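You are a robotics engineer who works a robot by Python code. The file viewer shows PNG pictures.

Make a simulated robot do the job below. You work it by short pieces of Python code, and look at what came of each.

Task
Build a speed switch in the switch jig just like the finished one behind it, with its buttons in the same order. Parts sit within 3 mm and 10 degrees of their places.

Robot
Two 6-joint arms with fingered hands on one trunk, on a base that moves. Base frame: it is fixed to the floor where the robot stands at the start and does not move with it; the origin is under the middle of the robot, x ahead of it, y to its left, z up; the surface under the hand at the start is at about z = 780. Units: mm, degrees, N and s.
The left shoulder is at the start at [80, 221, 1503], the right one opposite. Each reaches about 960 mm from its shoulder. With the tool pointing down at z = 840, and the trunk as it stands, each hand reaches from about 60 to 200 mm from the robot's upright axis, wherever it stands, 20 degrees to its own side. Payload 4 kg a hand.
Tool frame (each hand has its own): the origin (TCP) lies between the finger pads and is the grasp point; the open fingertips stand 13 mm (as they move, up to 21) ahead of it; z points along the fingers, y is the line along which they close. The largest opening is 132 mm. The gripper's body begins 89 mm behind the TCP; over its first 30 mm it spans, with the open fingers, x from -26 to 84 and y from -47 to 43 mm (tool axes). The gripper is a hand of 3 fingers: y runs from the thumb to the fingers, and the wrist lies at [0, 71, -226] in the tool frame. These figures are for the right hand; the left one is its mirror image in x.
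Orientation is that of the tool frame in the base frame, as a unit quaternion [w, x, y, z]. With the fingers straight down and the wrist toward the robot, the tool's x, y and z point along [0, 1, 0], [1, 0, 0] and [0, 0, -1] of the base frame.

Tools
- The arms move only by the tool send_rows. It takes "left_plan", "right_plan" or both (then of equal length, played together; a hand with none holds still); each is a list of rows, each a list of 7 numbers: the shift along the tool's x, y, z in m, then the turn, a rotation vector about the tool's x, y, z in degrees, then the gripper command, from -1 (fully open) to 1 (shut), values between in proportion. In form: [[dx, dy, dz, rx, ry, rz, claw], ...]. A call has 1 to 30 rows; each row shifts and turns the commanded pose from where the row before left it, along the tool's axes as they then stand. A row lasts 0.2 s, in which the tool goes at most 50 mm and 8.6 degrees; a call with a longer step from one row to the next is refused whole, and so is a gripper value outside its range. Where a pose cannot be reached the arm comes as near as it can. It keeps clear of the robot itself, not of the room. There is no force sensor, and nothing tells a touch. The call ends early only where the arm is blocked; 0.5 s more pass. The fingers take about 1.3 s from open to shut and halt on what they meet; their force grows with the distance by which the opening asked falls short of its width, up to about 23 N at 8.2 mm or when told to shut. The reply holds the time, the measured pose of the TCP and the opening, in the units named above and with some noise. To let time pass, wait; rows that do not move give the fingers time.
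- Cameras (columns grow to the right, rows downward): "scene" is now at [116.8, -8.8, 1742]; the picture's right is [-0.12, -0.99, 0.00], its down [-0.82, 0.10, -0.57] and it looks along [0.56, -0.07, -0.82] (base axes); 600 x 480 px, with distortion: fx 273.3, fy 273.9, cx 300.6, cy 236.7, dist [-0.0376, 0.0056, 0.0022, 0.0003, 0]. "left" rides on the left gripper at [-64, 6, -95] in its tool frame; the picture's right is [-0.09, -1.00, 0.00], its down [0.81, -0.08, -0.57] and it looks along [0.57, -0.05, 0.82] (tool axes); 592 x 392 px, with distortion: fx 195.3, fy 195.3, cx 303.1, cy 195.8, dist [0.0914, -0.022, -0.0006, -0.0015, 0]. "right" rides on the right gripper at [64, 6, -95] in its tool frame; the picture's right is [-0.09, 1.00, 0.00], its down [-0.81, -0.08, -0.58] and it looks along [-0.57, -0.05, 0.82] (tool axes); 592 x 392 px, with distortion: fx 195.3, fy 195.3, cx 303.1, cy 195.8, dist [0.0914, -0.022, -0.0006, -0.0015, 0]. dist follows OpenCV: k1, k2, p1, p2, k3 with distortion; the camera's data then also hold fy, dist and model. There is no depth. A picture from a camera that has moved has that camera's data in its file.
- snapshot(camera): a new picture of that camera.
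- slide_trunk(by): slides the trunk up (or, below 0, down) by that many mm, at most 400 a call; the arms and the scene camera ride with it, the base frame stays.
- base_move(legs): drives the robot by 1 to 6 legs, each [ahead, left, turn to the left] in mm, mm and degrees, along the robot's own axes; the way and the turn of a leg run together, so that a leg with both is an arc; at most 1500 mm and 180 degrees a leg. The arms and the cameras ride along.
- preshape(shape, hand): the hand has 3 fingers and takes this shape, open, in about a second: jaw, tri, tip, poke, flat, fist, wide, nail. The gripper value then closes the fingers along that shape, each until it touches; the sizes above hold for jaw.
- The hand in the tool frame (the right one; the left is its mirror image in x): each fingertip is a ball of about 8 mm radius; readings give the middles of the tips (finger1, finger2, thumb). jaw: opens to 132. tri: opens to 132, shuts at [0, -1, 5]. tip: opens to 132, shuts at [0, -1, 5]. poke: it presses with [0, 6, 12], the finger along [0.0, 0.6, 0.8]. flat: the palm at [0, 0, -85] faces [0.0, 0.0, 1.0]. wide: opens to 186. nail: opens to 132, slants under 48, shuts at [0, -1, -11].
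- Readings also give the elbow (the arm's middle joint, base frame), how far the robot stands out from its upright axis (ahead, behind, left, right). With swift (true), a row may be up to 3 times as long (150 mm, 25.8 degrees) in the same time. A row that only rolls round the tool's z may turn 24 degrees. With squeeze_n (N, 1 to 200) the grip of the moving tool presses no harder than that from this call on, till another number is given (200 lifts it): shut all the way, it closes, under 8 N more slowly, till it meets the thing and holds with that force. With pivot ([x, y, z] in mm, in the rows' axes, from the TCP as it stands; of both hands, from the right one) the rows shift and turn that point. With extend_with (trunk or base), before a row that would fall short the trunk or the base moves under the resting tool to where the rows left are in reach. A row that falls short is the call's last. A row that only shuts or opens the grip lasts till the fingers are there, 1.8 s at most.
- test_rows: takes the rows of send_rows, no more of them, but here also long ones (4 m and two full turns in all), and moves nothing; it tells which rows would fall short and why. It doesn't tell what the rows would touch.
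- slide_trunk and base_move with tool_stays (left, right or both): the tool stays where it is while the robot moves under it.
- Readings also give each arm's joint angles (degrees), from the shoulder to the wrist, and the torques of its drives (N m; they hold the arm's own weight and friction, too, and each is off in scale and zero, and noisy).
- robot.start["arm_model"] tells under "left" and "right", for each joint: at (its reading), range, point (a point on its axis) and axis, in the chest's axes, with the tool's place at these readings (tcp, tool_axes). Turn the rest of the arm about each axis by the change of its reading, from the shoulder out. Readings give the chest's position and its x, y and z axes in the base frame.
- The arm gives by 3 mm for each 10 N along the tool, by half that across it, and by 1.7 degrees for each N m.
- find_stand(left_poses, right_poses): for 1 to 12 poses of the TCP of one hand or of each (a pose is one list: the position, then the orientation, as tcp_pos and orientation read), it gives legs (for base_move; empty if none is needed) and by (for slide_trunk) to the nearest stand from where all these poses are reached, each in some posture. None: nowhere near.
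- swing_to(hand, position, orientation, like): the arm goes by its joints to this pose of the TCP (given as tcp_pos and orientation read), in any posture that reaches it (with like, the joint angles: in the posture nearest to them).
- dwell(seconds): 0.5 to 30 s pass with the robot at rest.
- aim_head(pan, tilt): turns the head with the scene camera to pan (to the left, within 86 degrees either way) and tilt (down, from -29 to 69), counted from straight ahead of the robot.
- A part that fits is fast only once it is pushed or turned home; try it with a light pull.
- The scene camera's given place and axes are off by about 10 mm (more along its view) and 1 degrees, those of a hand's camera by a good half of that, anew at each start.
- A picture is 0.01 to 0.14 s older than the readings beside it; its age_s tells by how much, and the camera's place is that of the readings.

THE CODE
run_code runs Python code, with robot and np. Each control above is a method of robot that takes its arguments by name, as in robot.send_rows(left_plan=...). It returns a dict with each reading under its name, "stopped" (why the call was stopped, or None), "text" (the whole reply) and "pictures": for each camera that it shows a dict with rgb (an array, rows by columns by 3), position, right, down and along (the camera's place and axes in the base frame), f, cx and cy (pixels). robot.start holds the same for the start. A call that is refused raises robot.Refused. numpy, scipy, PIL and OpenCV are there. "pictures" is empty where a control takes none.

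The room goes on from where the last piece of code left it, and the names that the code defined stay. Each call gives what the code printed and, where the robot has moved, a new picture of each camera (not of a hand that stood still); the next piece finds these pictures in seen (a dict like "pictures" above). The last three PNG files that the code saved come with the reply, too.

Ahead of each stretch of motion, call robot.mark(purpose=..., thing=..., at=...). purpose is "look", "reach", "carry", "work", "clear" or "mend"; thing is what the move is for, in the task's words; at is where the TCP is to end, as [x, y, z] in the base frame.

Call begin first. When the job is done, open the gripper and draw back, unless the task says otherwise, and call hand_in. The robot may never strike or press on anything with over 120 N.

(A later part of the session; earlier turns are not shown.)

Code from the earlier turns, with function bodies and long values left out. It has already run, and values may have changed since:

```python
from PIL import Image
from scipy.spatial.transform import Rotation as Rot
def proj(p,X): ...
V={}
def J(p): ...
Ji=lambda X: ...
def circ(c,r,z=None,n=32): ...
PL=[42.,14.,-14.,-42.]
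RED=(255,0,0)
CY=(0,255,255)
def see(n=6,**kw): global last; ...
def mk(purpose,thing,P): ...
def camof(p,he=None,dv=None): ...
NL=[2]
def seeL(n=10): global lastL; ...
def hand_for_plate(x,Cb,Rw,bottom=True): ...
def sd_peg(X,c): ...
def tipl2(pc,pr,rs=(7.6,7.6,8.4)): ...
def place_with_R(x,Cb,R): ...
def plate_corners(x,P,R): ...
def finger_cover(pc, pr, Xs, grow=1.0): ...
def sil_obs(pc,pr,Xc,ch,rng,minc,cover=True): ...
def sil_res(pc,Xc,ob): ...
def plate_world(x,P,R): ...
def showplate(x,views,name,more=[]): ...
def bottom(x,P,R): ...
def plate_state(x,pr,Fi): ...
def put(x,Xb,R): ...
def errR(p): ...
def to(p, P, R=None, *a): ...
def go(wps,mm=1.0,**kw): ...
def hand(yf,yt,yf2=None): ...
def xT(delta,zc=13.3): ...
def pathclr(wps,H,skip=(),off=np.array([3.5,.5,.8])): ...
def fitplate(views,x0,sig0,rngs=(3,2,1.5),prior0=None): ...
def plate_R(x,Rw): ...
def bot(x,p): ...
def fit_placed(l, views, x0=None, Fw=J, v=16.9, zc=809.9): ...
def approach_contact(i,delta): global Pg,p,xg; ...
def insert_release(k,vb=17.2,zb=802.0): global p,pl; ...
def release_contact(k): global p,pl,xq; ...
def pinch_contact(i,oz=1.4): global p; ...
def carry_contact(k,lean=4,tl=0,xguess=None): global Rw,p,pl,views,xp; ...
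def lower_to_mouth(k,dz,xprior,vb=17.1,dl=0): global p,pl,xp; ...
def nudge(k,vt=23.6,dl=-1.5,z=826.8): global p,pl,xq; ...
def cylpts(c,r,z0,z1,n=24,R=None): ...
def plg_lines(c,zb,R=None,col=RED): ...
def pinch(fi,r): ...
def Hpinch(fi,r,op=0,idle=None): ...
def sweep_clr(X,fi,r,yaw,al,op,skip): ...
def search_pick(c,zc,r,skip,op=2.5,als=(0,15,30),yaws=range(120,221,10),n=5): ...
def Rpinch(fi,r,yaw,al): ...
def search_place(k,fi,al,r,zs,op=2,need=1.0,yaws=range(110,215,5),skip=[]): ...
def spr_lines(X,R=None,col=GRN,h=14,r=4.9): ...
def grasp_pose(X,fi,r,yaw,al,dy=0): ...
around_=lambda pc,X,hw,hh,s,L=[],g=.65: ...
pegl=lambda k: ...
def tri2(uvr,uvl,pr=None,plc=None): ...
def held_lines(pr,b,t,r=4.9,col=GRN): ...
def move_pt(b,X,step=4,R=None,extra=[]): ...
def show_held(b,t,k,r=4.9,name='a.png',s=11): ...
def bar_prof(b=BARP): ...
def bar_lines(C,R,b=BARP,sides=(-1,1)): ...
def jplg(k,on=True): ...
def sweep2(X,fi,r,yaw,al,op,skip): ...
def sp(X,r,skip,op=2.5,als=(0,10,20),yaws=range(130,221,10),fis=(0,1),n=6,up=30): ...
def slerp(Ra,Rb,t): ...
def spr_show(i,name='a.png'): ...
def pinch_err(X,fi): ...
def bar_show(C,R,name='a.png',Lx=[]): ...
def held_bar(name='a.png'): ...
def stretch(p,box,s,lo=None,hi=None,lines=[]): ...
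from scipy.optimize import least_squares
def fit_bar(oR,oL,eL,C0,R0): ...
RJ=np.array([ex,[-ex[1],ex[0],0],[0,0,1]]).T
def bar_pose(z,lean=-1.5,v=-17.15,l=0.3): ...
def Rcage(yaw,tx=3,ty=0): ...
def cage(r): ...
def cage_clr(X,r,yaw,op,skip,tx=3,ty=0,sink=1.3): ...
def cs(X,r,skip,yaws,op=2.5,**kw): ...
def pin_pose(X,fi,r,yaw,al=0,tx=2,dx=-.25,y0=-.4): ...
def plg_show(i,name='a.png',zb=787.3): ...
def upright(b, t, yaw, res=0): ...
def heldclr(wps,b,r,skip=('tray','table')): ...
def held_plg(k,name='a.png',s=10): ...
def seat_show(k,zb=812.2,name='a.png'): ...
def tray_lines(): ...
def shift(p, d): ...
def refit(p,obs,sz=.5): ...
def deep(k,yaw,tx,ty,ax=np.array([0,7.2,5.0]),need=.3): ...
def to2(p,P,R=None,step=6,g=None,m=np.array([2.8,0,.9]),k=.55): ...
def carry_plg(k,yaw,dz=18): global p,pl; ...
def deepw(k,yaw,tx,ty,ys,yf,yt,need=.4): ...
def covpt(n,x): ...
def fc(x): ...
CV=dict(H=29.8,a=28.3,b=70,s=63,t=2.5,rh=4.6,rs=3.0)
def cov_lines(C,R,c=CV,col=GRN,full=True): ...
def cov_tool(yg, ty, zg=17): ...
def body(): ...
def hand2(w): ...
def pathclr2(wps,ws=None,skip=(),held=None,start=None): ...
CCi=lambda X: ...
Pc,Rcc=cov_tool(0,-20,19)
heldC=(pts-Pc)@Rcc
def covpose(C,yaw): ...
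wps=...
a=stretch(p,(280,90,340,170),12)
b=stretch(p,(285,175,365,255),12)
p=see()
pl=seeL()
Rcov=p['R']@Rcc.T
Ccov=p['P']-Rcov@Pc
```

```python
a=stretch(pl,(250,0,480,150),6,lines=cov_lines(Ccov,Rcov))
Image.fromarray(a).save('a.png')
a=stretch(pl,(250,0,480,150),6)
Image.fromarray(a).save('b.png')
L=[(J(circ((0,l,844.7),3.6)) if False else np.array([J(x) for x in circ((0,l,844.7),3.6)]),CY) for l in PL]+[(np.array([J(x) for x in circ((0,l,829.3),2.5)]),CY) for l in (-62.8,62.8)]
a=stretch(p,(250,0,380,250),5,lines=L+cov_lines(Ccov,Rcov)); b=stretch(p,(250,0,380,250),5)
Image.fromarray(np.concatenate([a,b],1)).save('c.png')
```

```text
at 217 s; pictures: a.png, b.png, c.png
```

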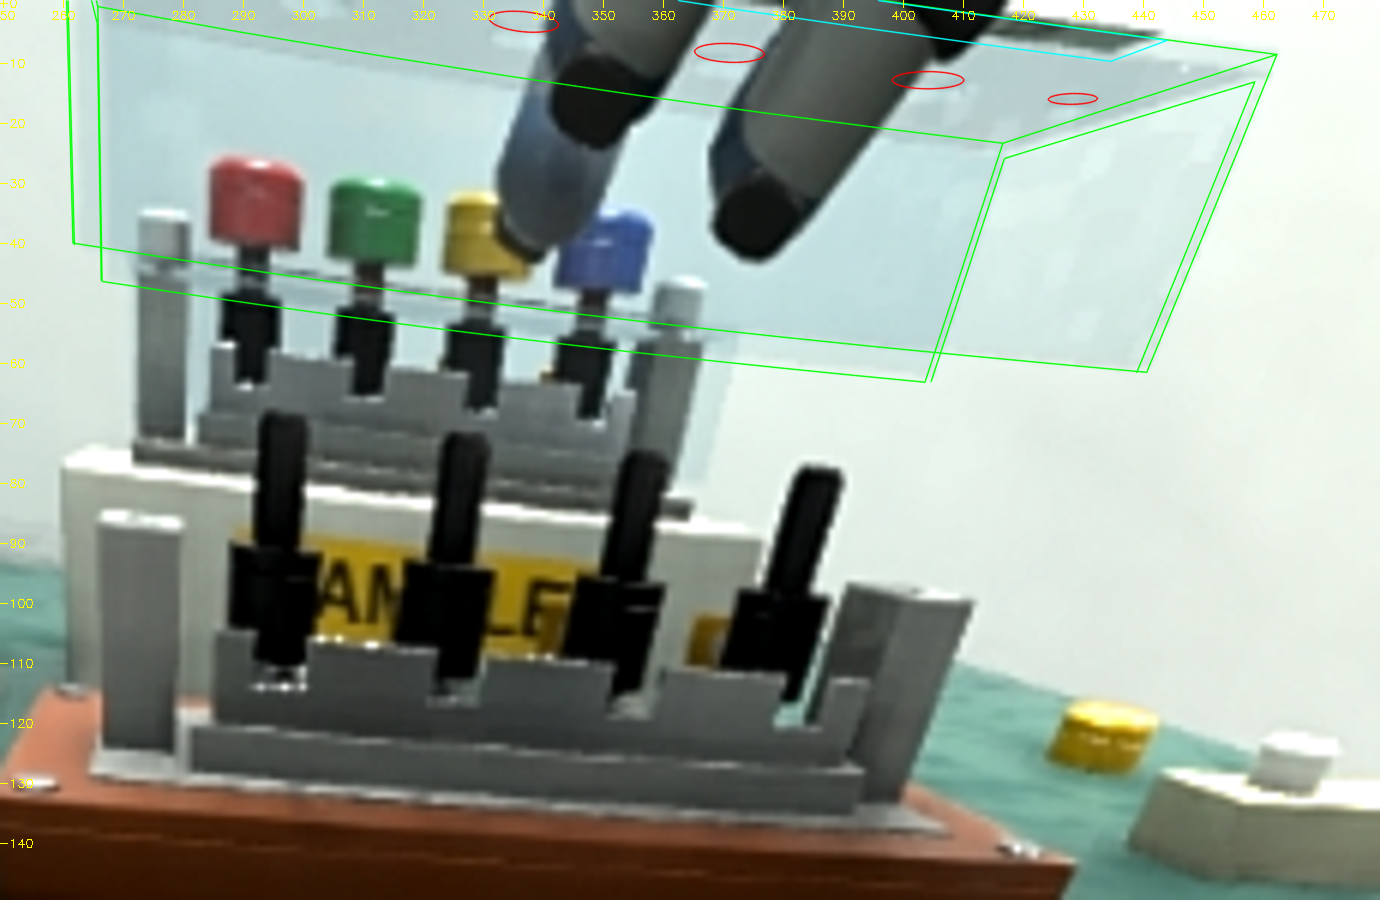

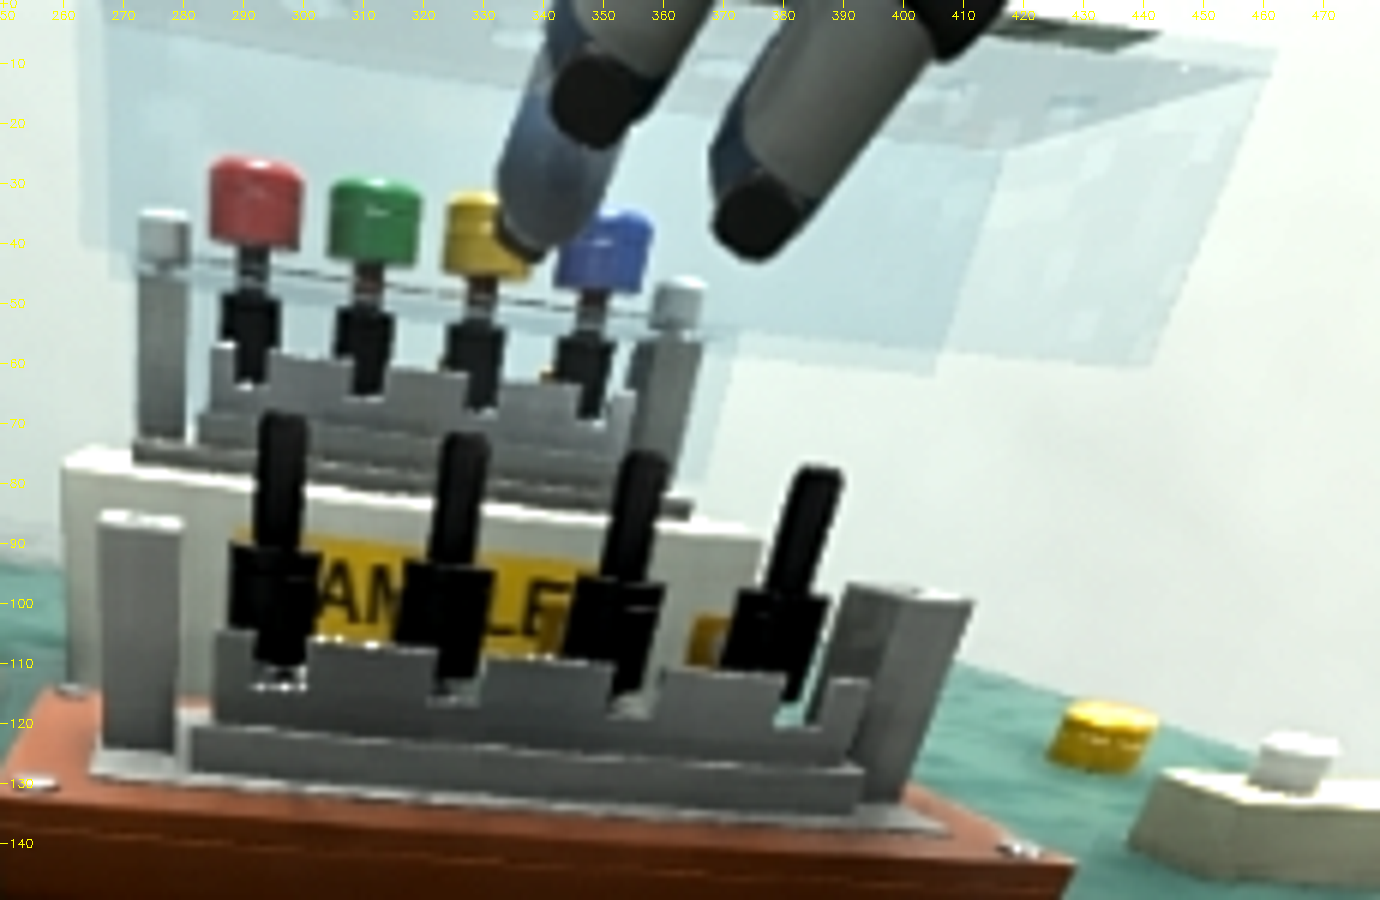

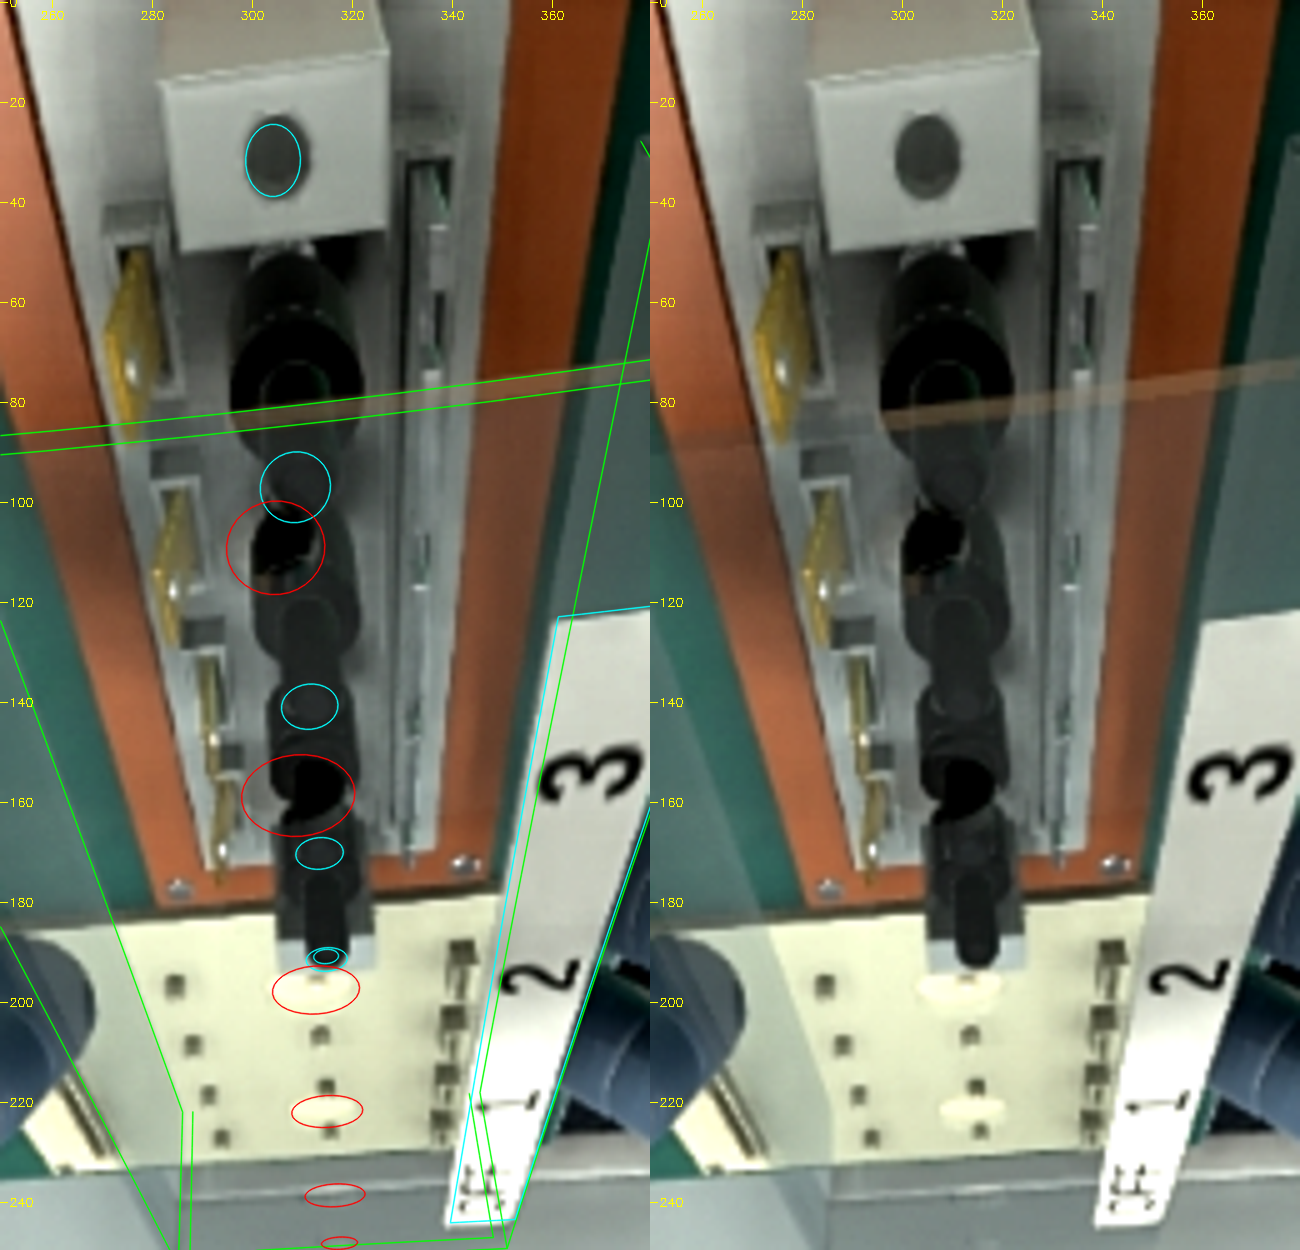

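```python
x0=np.r_[0,0,0,29.8,28.4,70,63,56.2,18,28.2]
obsR=[('s-',(303.2,109.2)),('h3',(307.9,159.3)),('h2',(311.4,198.2)),('h1',(313.6,222.3)),('s+',(316.2,248.2)),('li-',(360.3,124.2)),('lo-',(392.4,120.4)),('li+',(338.3,244.8)),('lo+',(352,244.3))]
obsL=[('bF+',(262.5,40.2)),('bB+',(267.4,45.8)),('bB-',(404.6,61.8)),('bF-',(440.3,60.2)),('tF-',(461.8,8)),('tB-',(416.7,23.5))]
def fitcov(p,pl,obsR,obsL):
    cr,cl=camof(p),camof(pl)
    R0=p['R']@Rcc.T; C0=p['P']-R0@Pc
    def pose(d): return C0+d[:3], Rot.from_rotvec(np.radians(d[3:6])).as_matrix()@R0
    def f(d):
        C,R=pose(d); x=x0.copy(); x[3:]+=d[6:]
        r=[(proj(cr,C+R@covpt(n,x))-uv)/(.3 if n[0] in 'sh' else .5) for n,uv in obsR]+[(proj(cl,C+R@covpt(n,x))-uv)/.5 for n,uv in obsL]
        return np.r_[np.concatenate(r),d[:3]/1.5,d[3:6]/1,d[6:]/.5]
    s=least_squares(f,np.zeros(13)); C,R=pose(s.x); print('d',s.x.round(2)); print('res',s.fun[:-13].round(1))
    x=x0.copy(); x[3:]+=s.x[6:]
    return C,R,x
C,R,xc=fitcov(p,pl,obsR,obsL)
print(Ji(C),Rot.from_matrix(RJ.T@R).as_rotvec(degrees=True),xc)
for n in ['s+','h0','h1','h2','h3','s-']: print(n,Ji(C+R@covpt(n,xc)))
# stems' tops from the left and right views
```

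```text
d [ 0.68 -0.31  0.54 -0.11  0.07 -0.27 -0.23 -0.3  -0.25  0.16 -0.21  0.07 -0.01]
res [-0.   0.2 -0.3  0.4  0.1 -0.5  0.4 -0.3 -0.   0.7 -0.3 -0.4  0.5  0.   0.4 -1.1 -1.3 -1.4 -0.2 -1.4 -0.2  0.5 -1.1  1.3  0.3  0.5 -0.  -0.3  0.4
 -1.4]
[  2.23  -0.42 858.79] [ 0.01  0.09 -0.15] [ 0.    0.    0.   29.57 28.1  69.75 63.16 55.99 18.07 28.19]
s+ [  2.44  62.73 888.37]
h0 [  2.38  41.58 888.37]
h1 [  2.31  13.58 888.36]
h2 [  2.24 -14.42 888.36]
h3 [  2.16 -42.42 888.35]
s- [  2.1  -63.58 888.35]
at 217 s; pictures: none, as the robot has not moved
```

```python
Pc0,Rcc0=Pc.copy(),Rcc.copy()
Pc=R.T@(p['P']-C); Rcc=R.T@p['R']; x0=xc.copy(); print(Pc)
def covto(p,d,z,step=10,blend=True,R=RJ):
    P=J([d[0],d[1],z])+R@Pc
    return to2(p,P,R@Rcc,step,m=np.array([2.8,.3,.6])) if blend else to(p,P,R@Rcc,step)
w1=covto(p,(-.3,0),828,14); w2=covto(p,(-.3,0),821.5,6)
pathclr2([w1,w2],ws=53,held=heldC)
r=go([w1,w2])
p=see(); pl=seeL()
Rcov=p['R']@Rcc.T; Ccov=p['P']-Rcov@Pc
print(Ji(Ccov),Rot.from_matrix(RJ.T@Rcov).as_rotvec(degrees=True))
CV.update(H=29.6,a=28.1,b=69.8)
def showcov(p,pl,Ccov,Rcov):
    a=stretch(pl,(250,20,460,150),6,lines=cov_lines(Ccov,Rcov)); b=stretch(pl,(250,20,460,150),6)
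    Image.fromarray(np.concatenate([a,b],0)).save('a.png')
    L=[(np.array([J(x) for x in circ((0,l,844.7),3.6)]),CY) for l in PL]+[(np.array([J(x) for x in circ((0,l,829.3),2.8)]),CY) for l in (-62.8,62.8)]
    a=stretch(p,(265,50,365,260),6,lines=L+cov_lines(Ccov,Rcov)); b=stretch(p,(265,50,365,260),6,lo=0,hi=110)
    Image.fromarray(np.concatenate([a,b],1)).save('c.png')
showcov(p,pl,Ccov,Rcov)
```

```text
[-1.01 -1.45 23.15]
5 clear 29 26 21 19 16
 margin [19, 21, 22, 22, 23]
 held 24 17 10:c0 9:c0 9:c0
t 218.7 stop None T [ 77.   -4.9 844.1] rot [19.9  0.1 -0.6] w 53.2 q [  11.5  -14.3  125.2   -1.5  -67.  -148.5] chest 1342.9
 pnp n 205 med 0.13 dv [-0.69 -0.79  0.    0.03  0.02  0.02] sd [0.12 0.08 0.11]
  R131 tool [ 75.13  -3.99 844.47] cmd-tool [2.26 0.95 0.22] roterr [ 0.    0.16 -0.1 ] tips [[11.6, 33.7, 4.7], [-12.5, 34.2, 5.2], [0.3, -36.1, 3.9]]
 pnpL n 204 med 0.11 dv [ 1.66 -4.73 -3.94 -0.11  0.    0.29] sd [0.23 0.16 0.15 0.02 0.03 0.04]
[ -0.5   -0.63 821.32] [-0.12  0.15 -0.22]
at 219 s; pictures: scene, right, a.png, c.png
```

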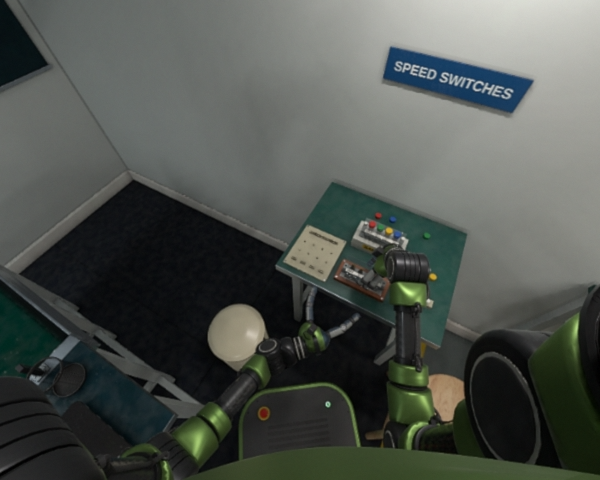

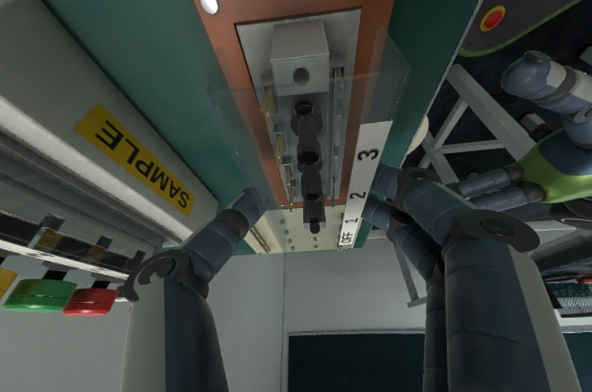

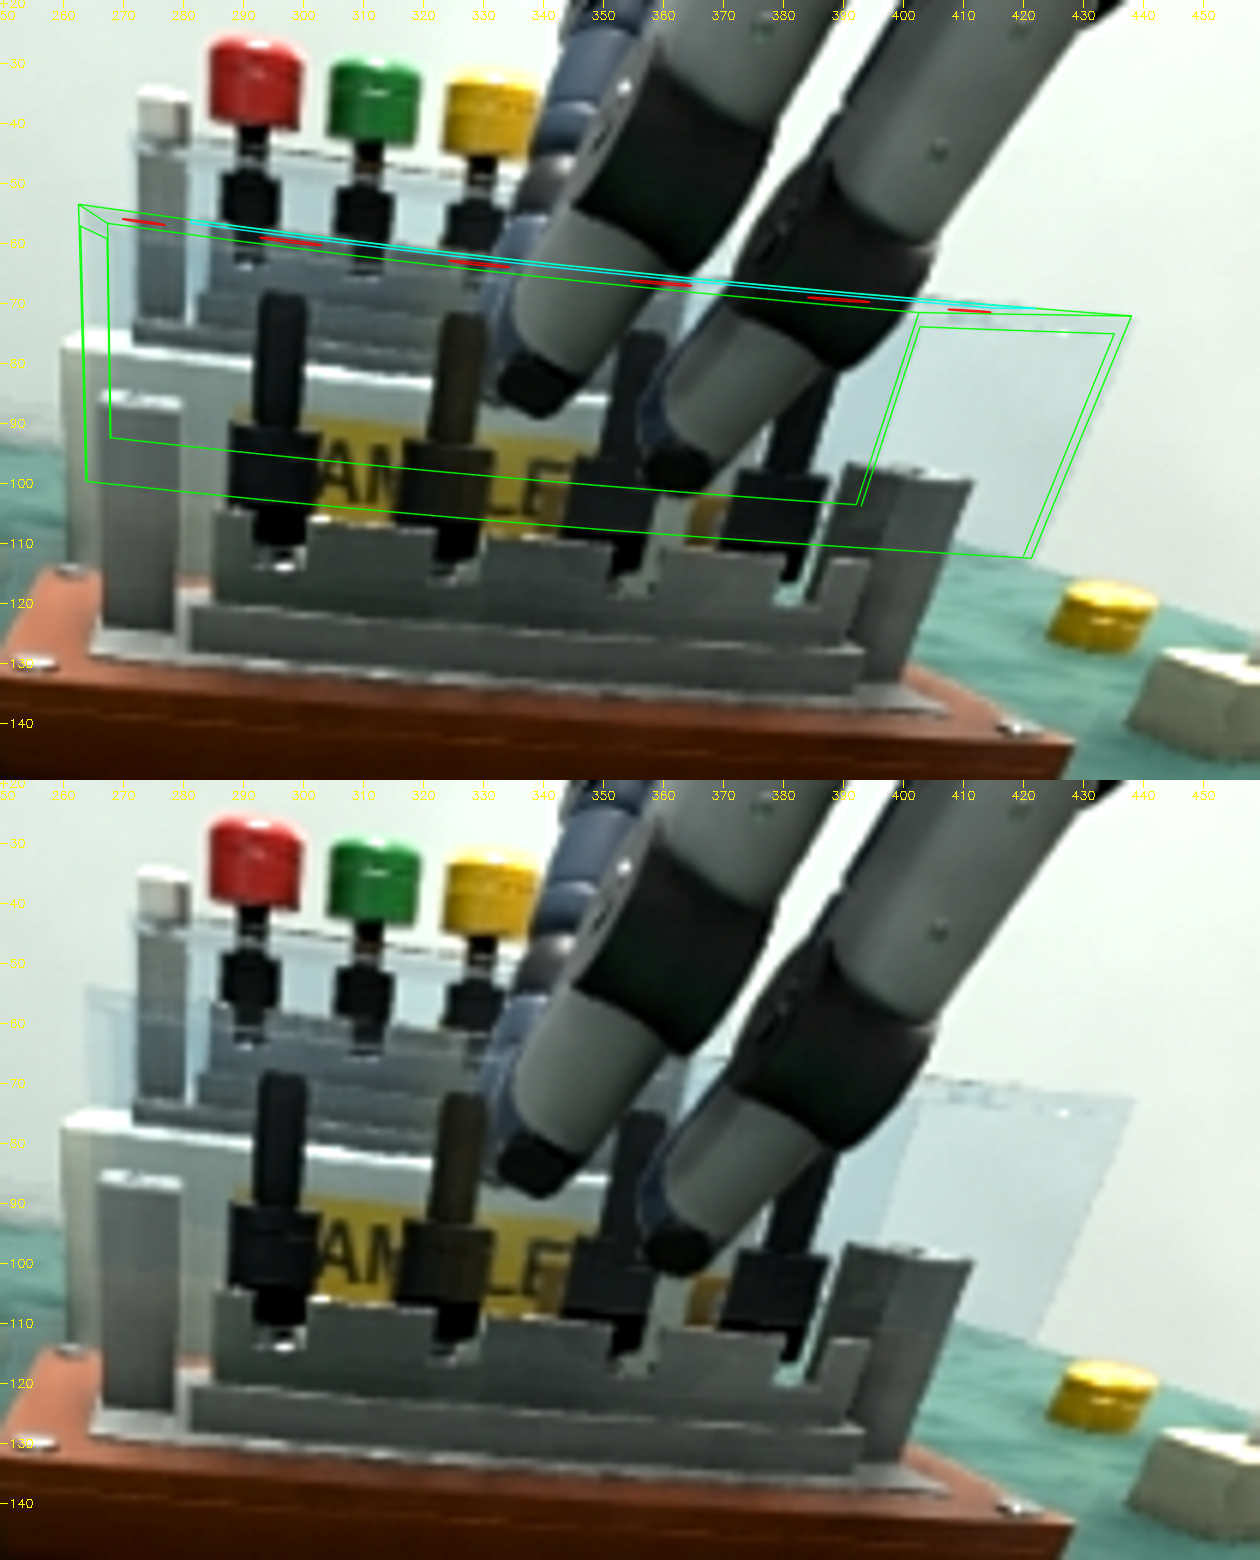

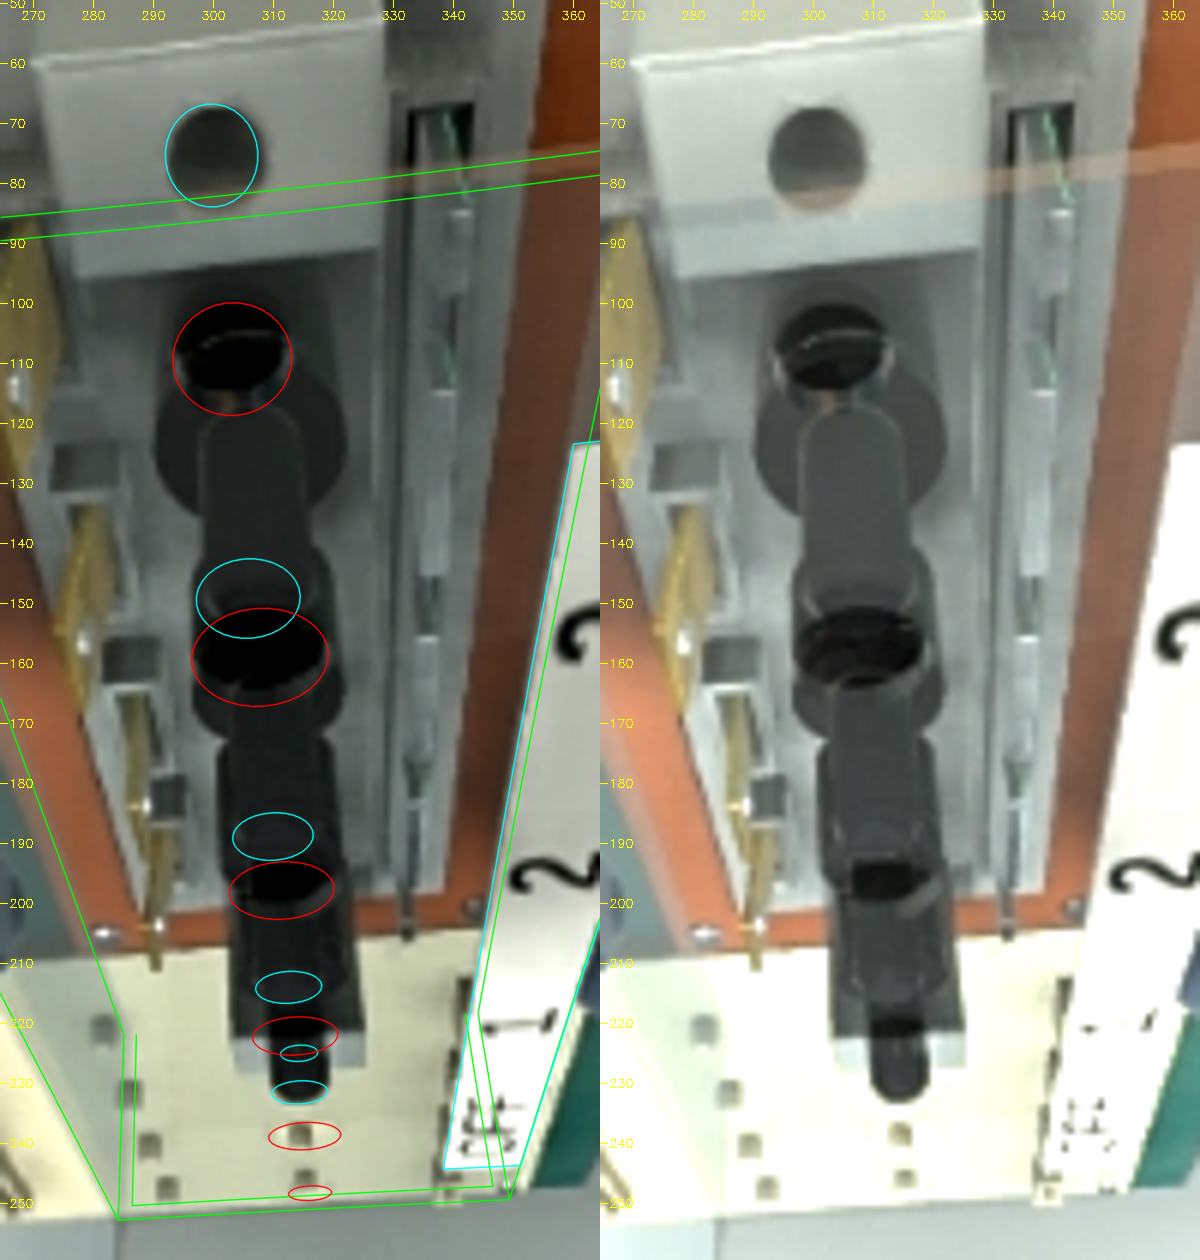

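```python
L=[(np.array([J(x) for x in np.linspace((0,l+s,830),(0,l+s,844.7),5)]),RED) for l in PL for s in (-3.6,3.6)]+[(np.array([J(x) for x in circ((0,l,844.7),3.6)]),CY) for l in PL]
a=stretch(V['L%d'%(NL[0]-2)],(280,60,400,110),12,lines=L)
b=stretch(pl,(255,45,315,105),10,lo=120,hi=230,lines=cov_lines(Ccov,Rcov)); c=stretch(pl,(385,60,445,120),10,lo=150,hi=240,lines=cov_lines(Ccov,Rcov))
Image.fromarray(a).save('a.png'); Image.fromarray(np.concatenate([b,c],1)).save('b.png')
```

```text
at 219 s; pictures: a.png, b.png
```

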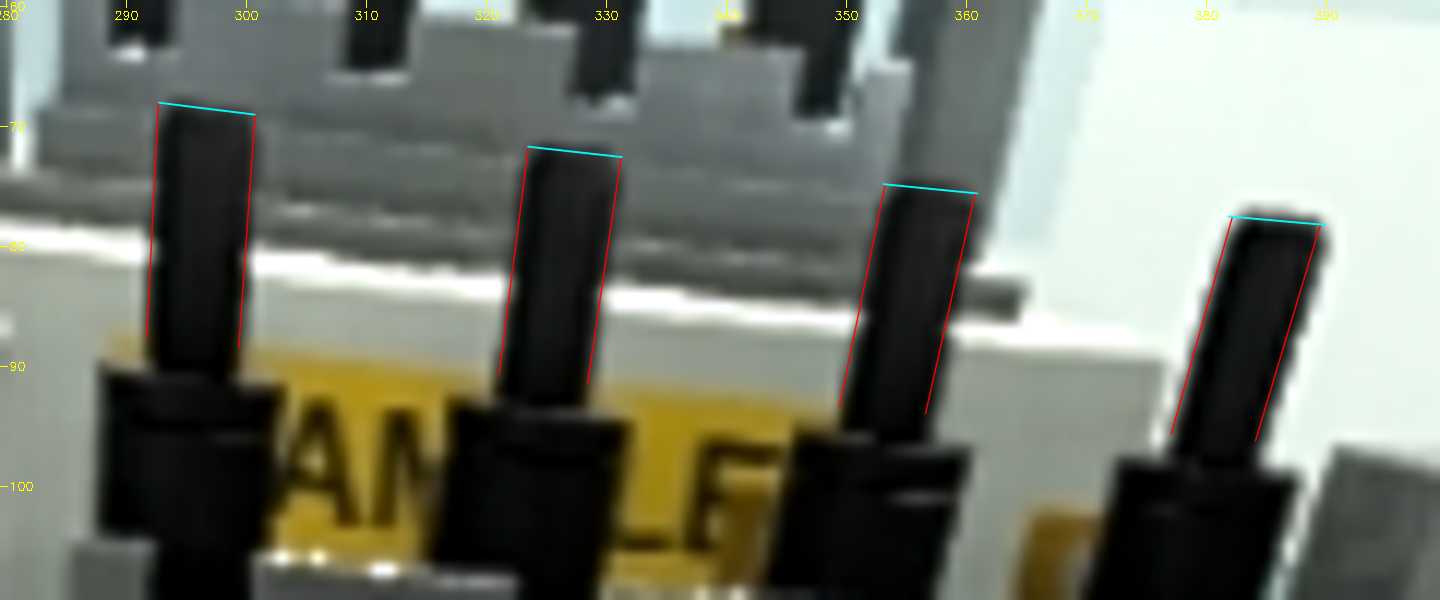

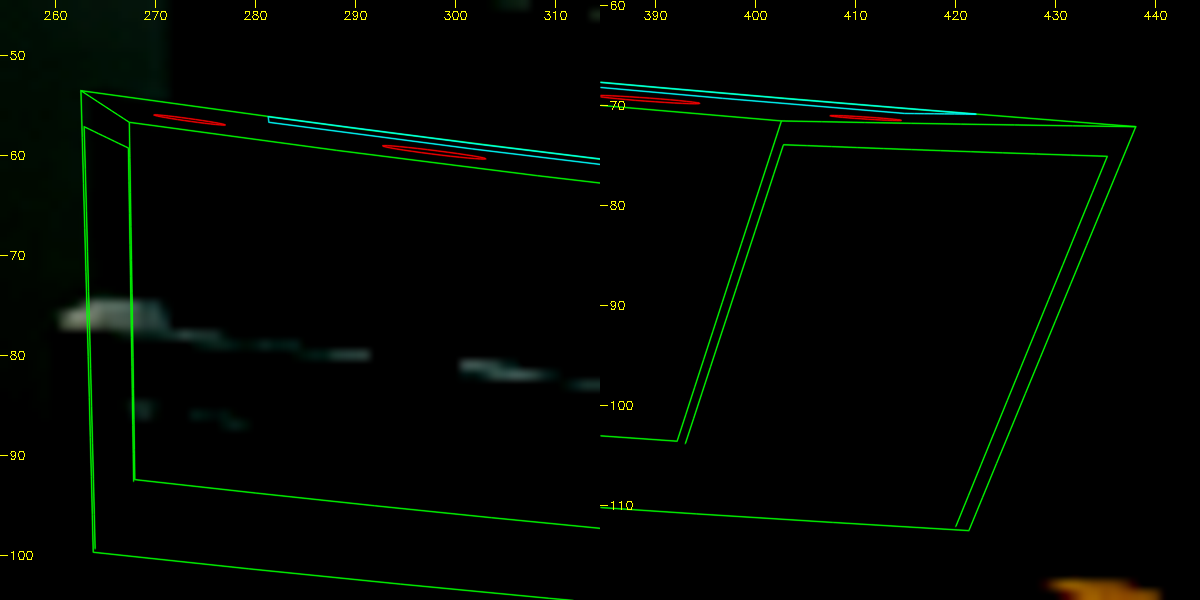

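```python
w1=covto(p,(-.35,0.05),818.5,3,blend=False); w2=covto(p,(-.35,0.05),812,2.2,blend=False)
r=go([w1,w2])
p=see(); pl=seeL()
Rcov=p['R']@Rcc.T; Ccov=p['P']-Rcov@Pc
print(Ji(Ccov),Rot.from_matrix(RJ.T@Rcov).as_rotvec(degrees=True))
showcov(p,pl,Ccov,Rcov)
```

```text
t 219.9 stop None T [ 77.5  -4.8 834.1] rot [20.1 -0.2 -0.3] w 53.2 q [  11.6  -14.7  123.9   -1.1  -65.  -148.9] chest 1342.9
 pnp n 183 med 0.1 dv [-0.29  0.35  1.18  0.11 -0.02  0.03] sd [0.1  0.12 0.11]
  R132 tool [ 75.13  -3.9  835.19] cmd-tool [2.35 1.48 0.18] roterr [0.07 0.1  0.06] tips [[11.6, 33.7, 4.7], [-12.5, 34.2, 5.2], [0.3, -36.1, 3.9]]
 pnpL n 197 med 0.1 dv [ 1.69 -4.74 -3.95 -0.11  0.    0.29] sd [0.23 0.16 0.15 0.02 0.03 0.04]
[ -0.42  -0.46 812.04] [ 0.07 -0.06  0.16]
at 220 s; pictures: scene, right, a.png, c.png
```

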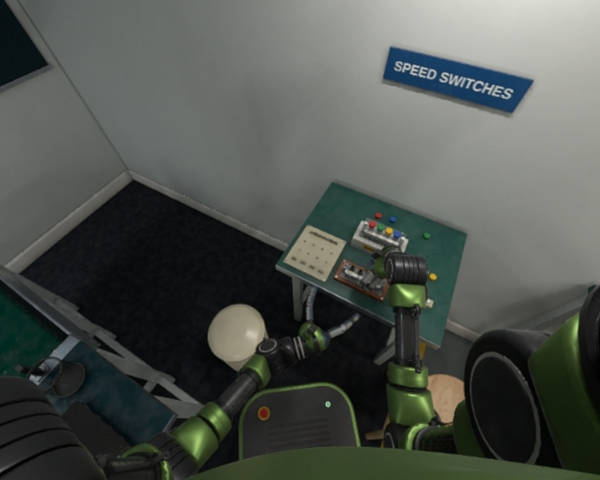

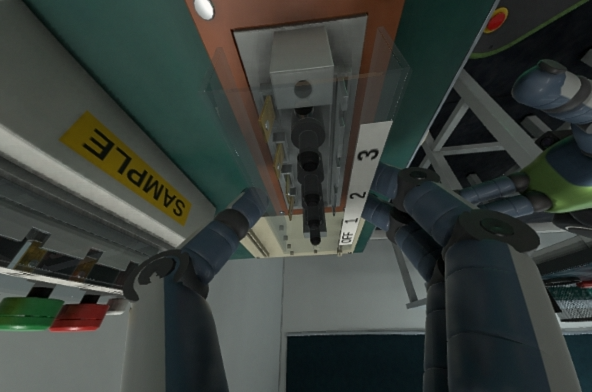

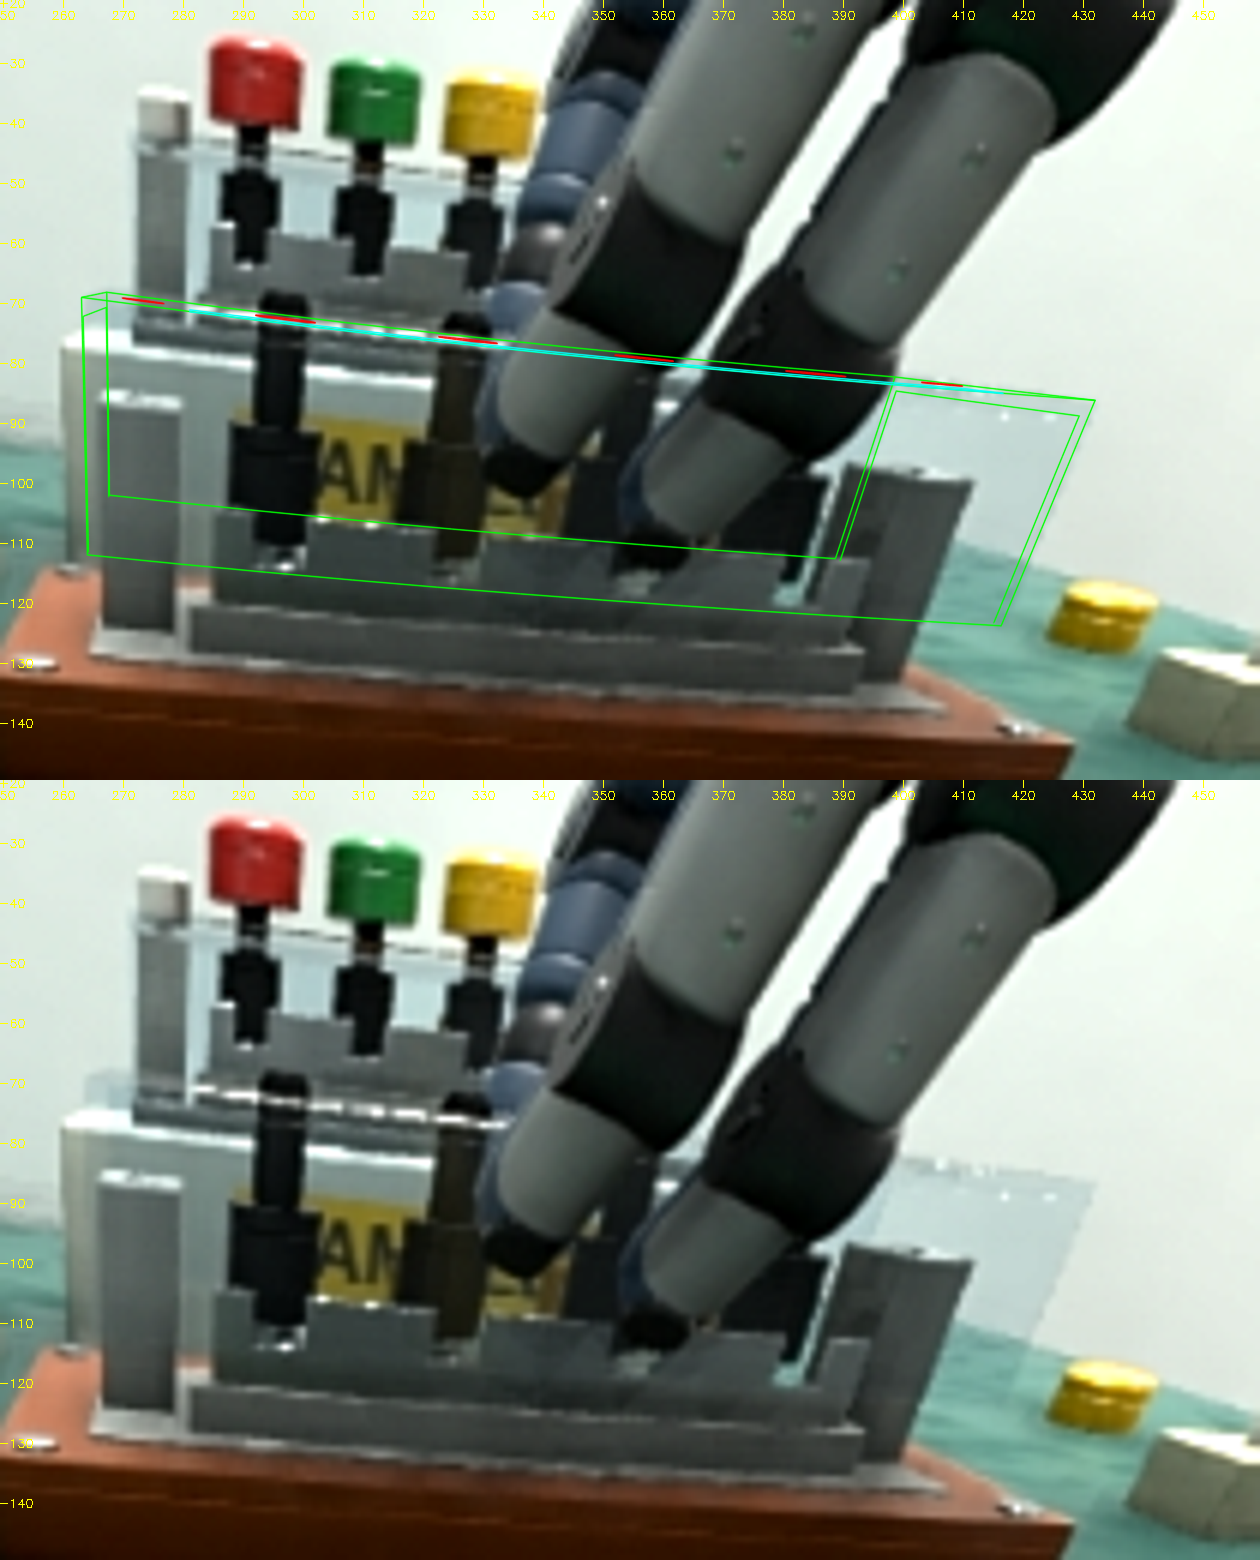

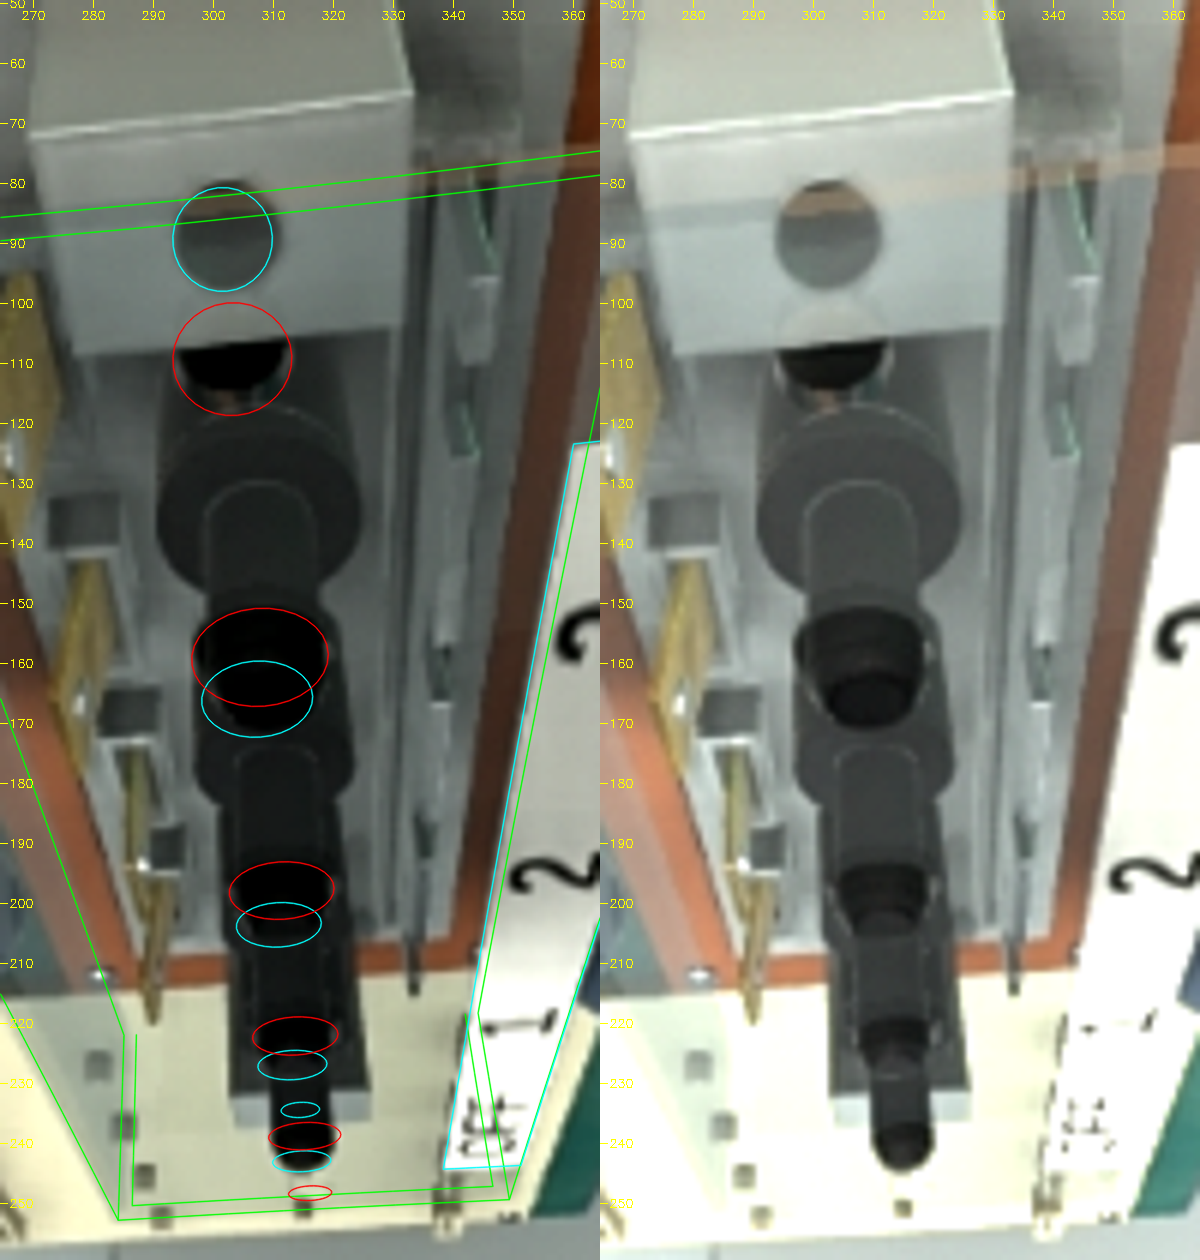

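```python
w1=covto(p,(-.35,-0.2),804,4,blend=False); w2=covto(p,(-.35,-0.2),801.2,1.5,blend=False)
pathclr2([w1,w2],ws=53)
r=go([w1,w2])
p=see(); pl=seeL()
Rcov=p['R']@Rcc.T; Ccov=p['P']-Rcov@Pc
print(Ji(Ccov),Rot.from_matrix(RJ.T@Rcov).as_rotvec(degrees=True))
showcov(p,pl,Ccov,Rcov)
```

```text
5 clear 9:c1 8:c1 8:c1 8:c1 8:c1
 margin [24, 24, 24, 24, 24]
t 221.3 stop None T [ 76.8  -4.  824.9] rot [20.1 -0.2 -0.3] w 53.2 q [  11.4  -15.   122.4   -1.3  -63.2 -148.6] chest 1343.0
 pnp n 183 med 0.12 dv [0.2  0.56 0.5  0.07 0.02 0.11] sd [0.09 0.12 0.1 ]
  R133 tool [ 74.94  -3.28 824.84] cmd-tool [ 2.64  1.15 -0.31] roterr [0.1  0.04 0.2 ] tips [[11.6, 33.7, 4.7], [-12.5, 34.2, 5.2], [0.3, -36.1, 3.9]]
 pnpL n 188 med 0.08 dv [ 1.69 -4.76 -3.92 -0.1  -0.01  0.29] sd [0.23 0.16 0.15 0.02 0.03 0.04]
[ -0.61   0.14 801.69] [ 0.03 -0.06  0.13]
at 221 s; pictures: scene, right, a.png, c.png
```

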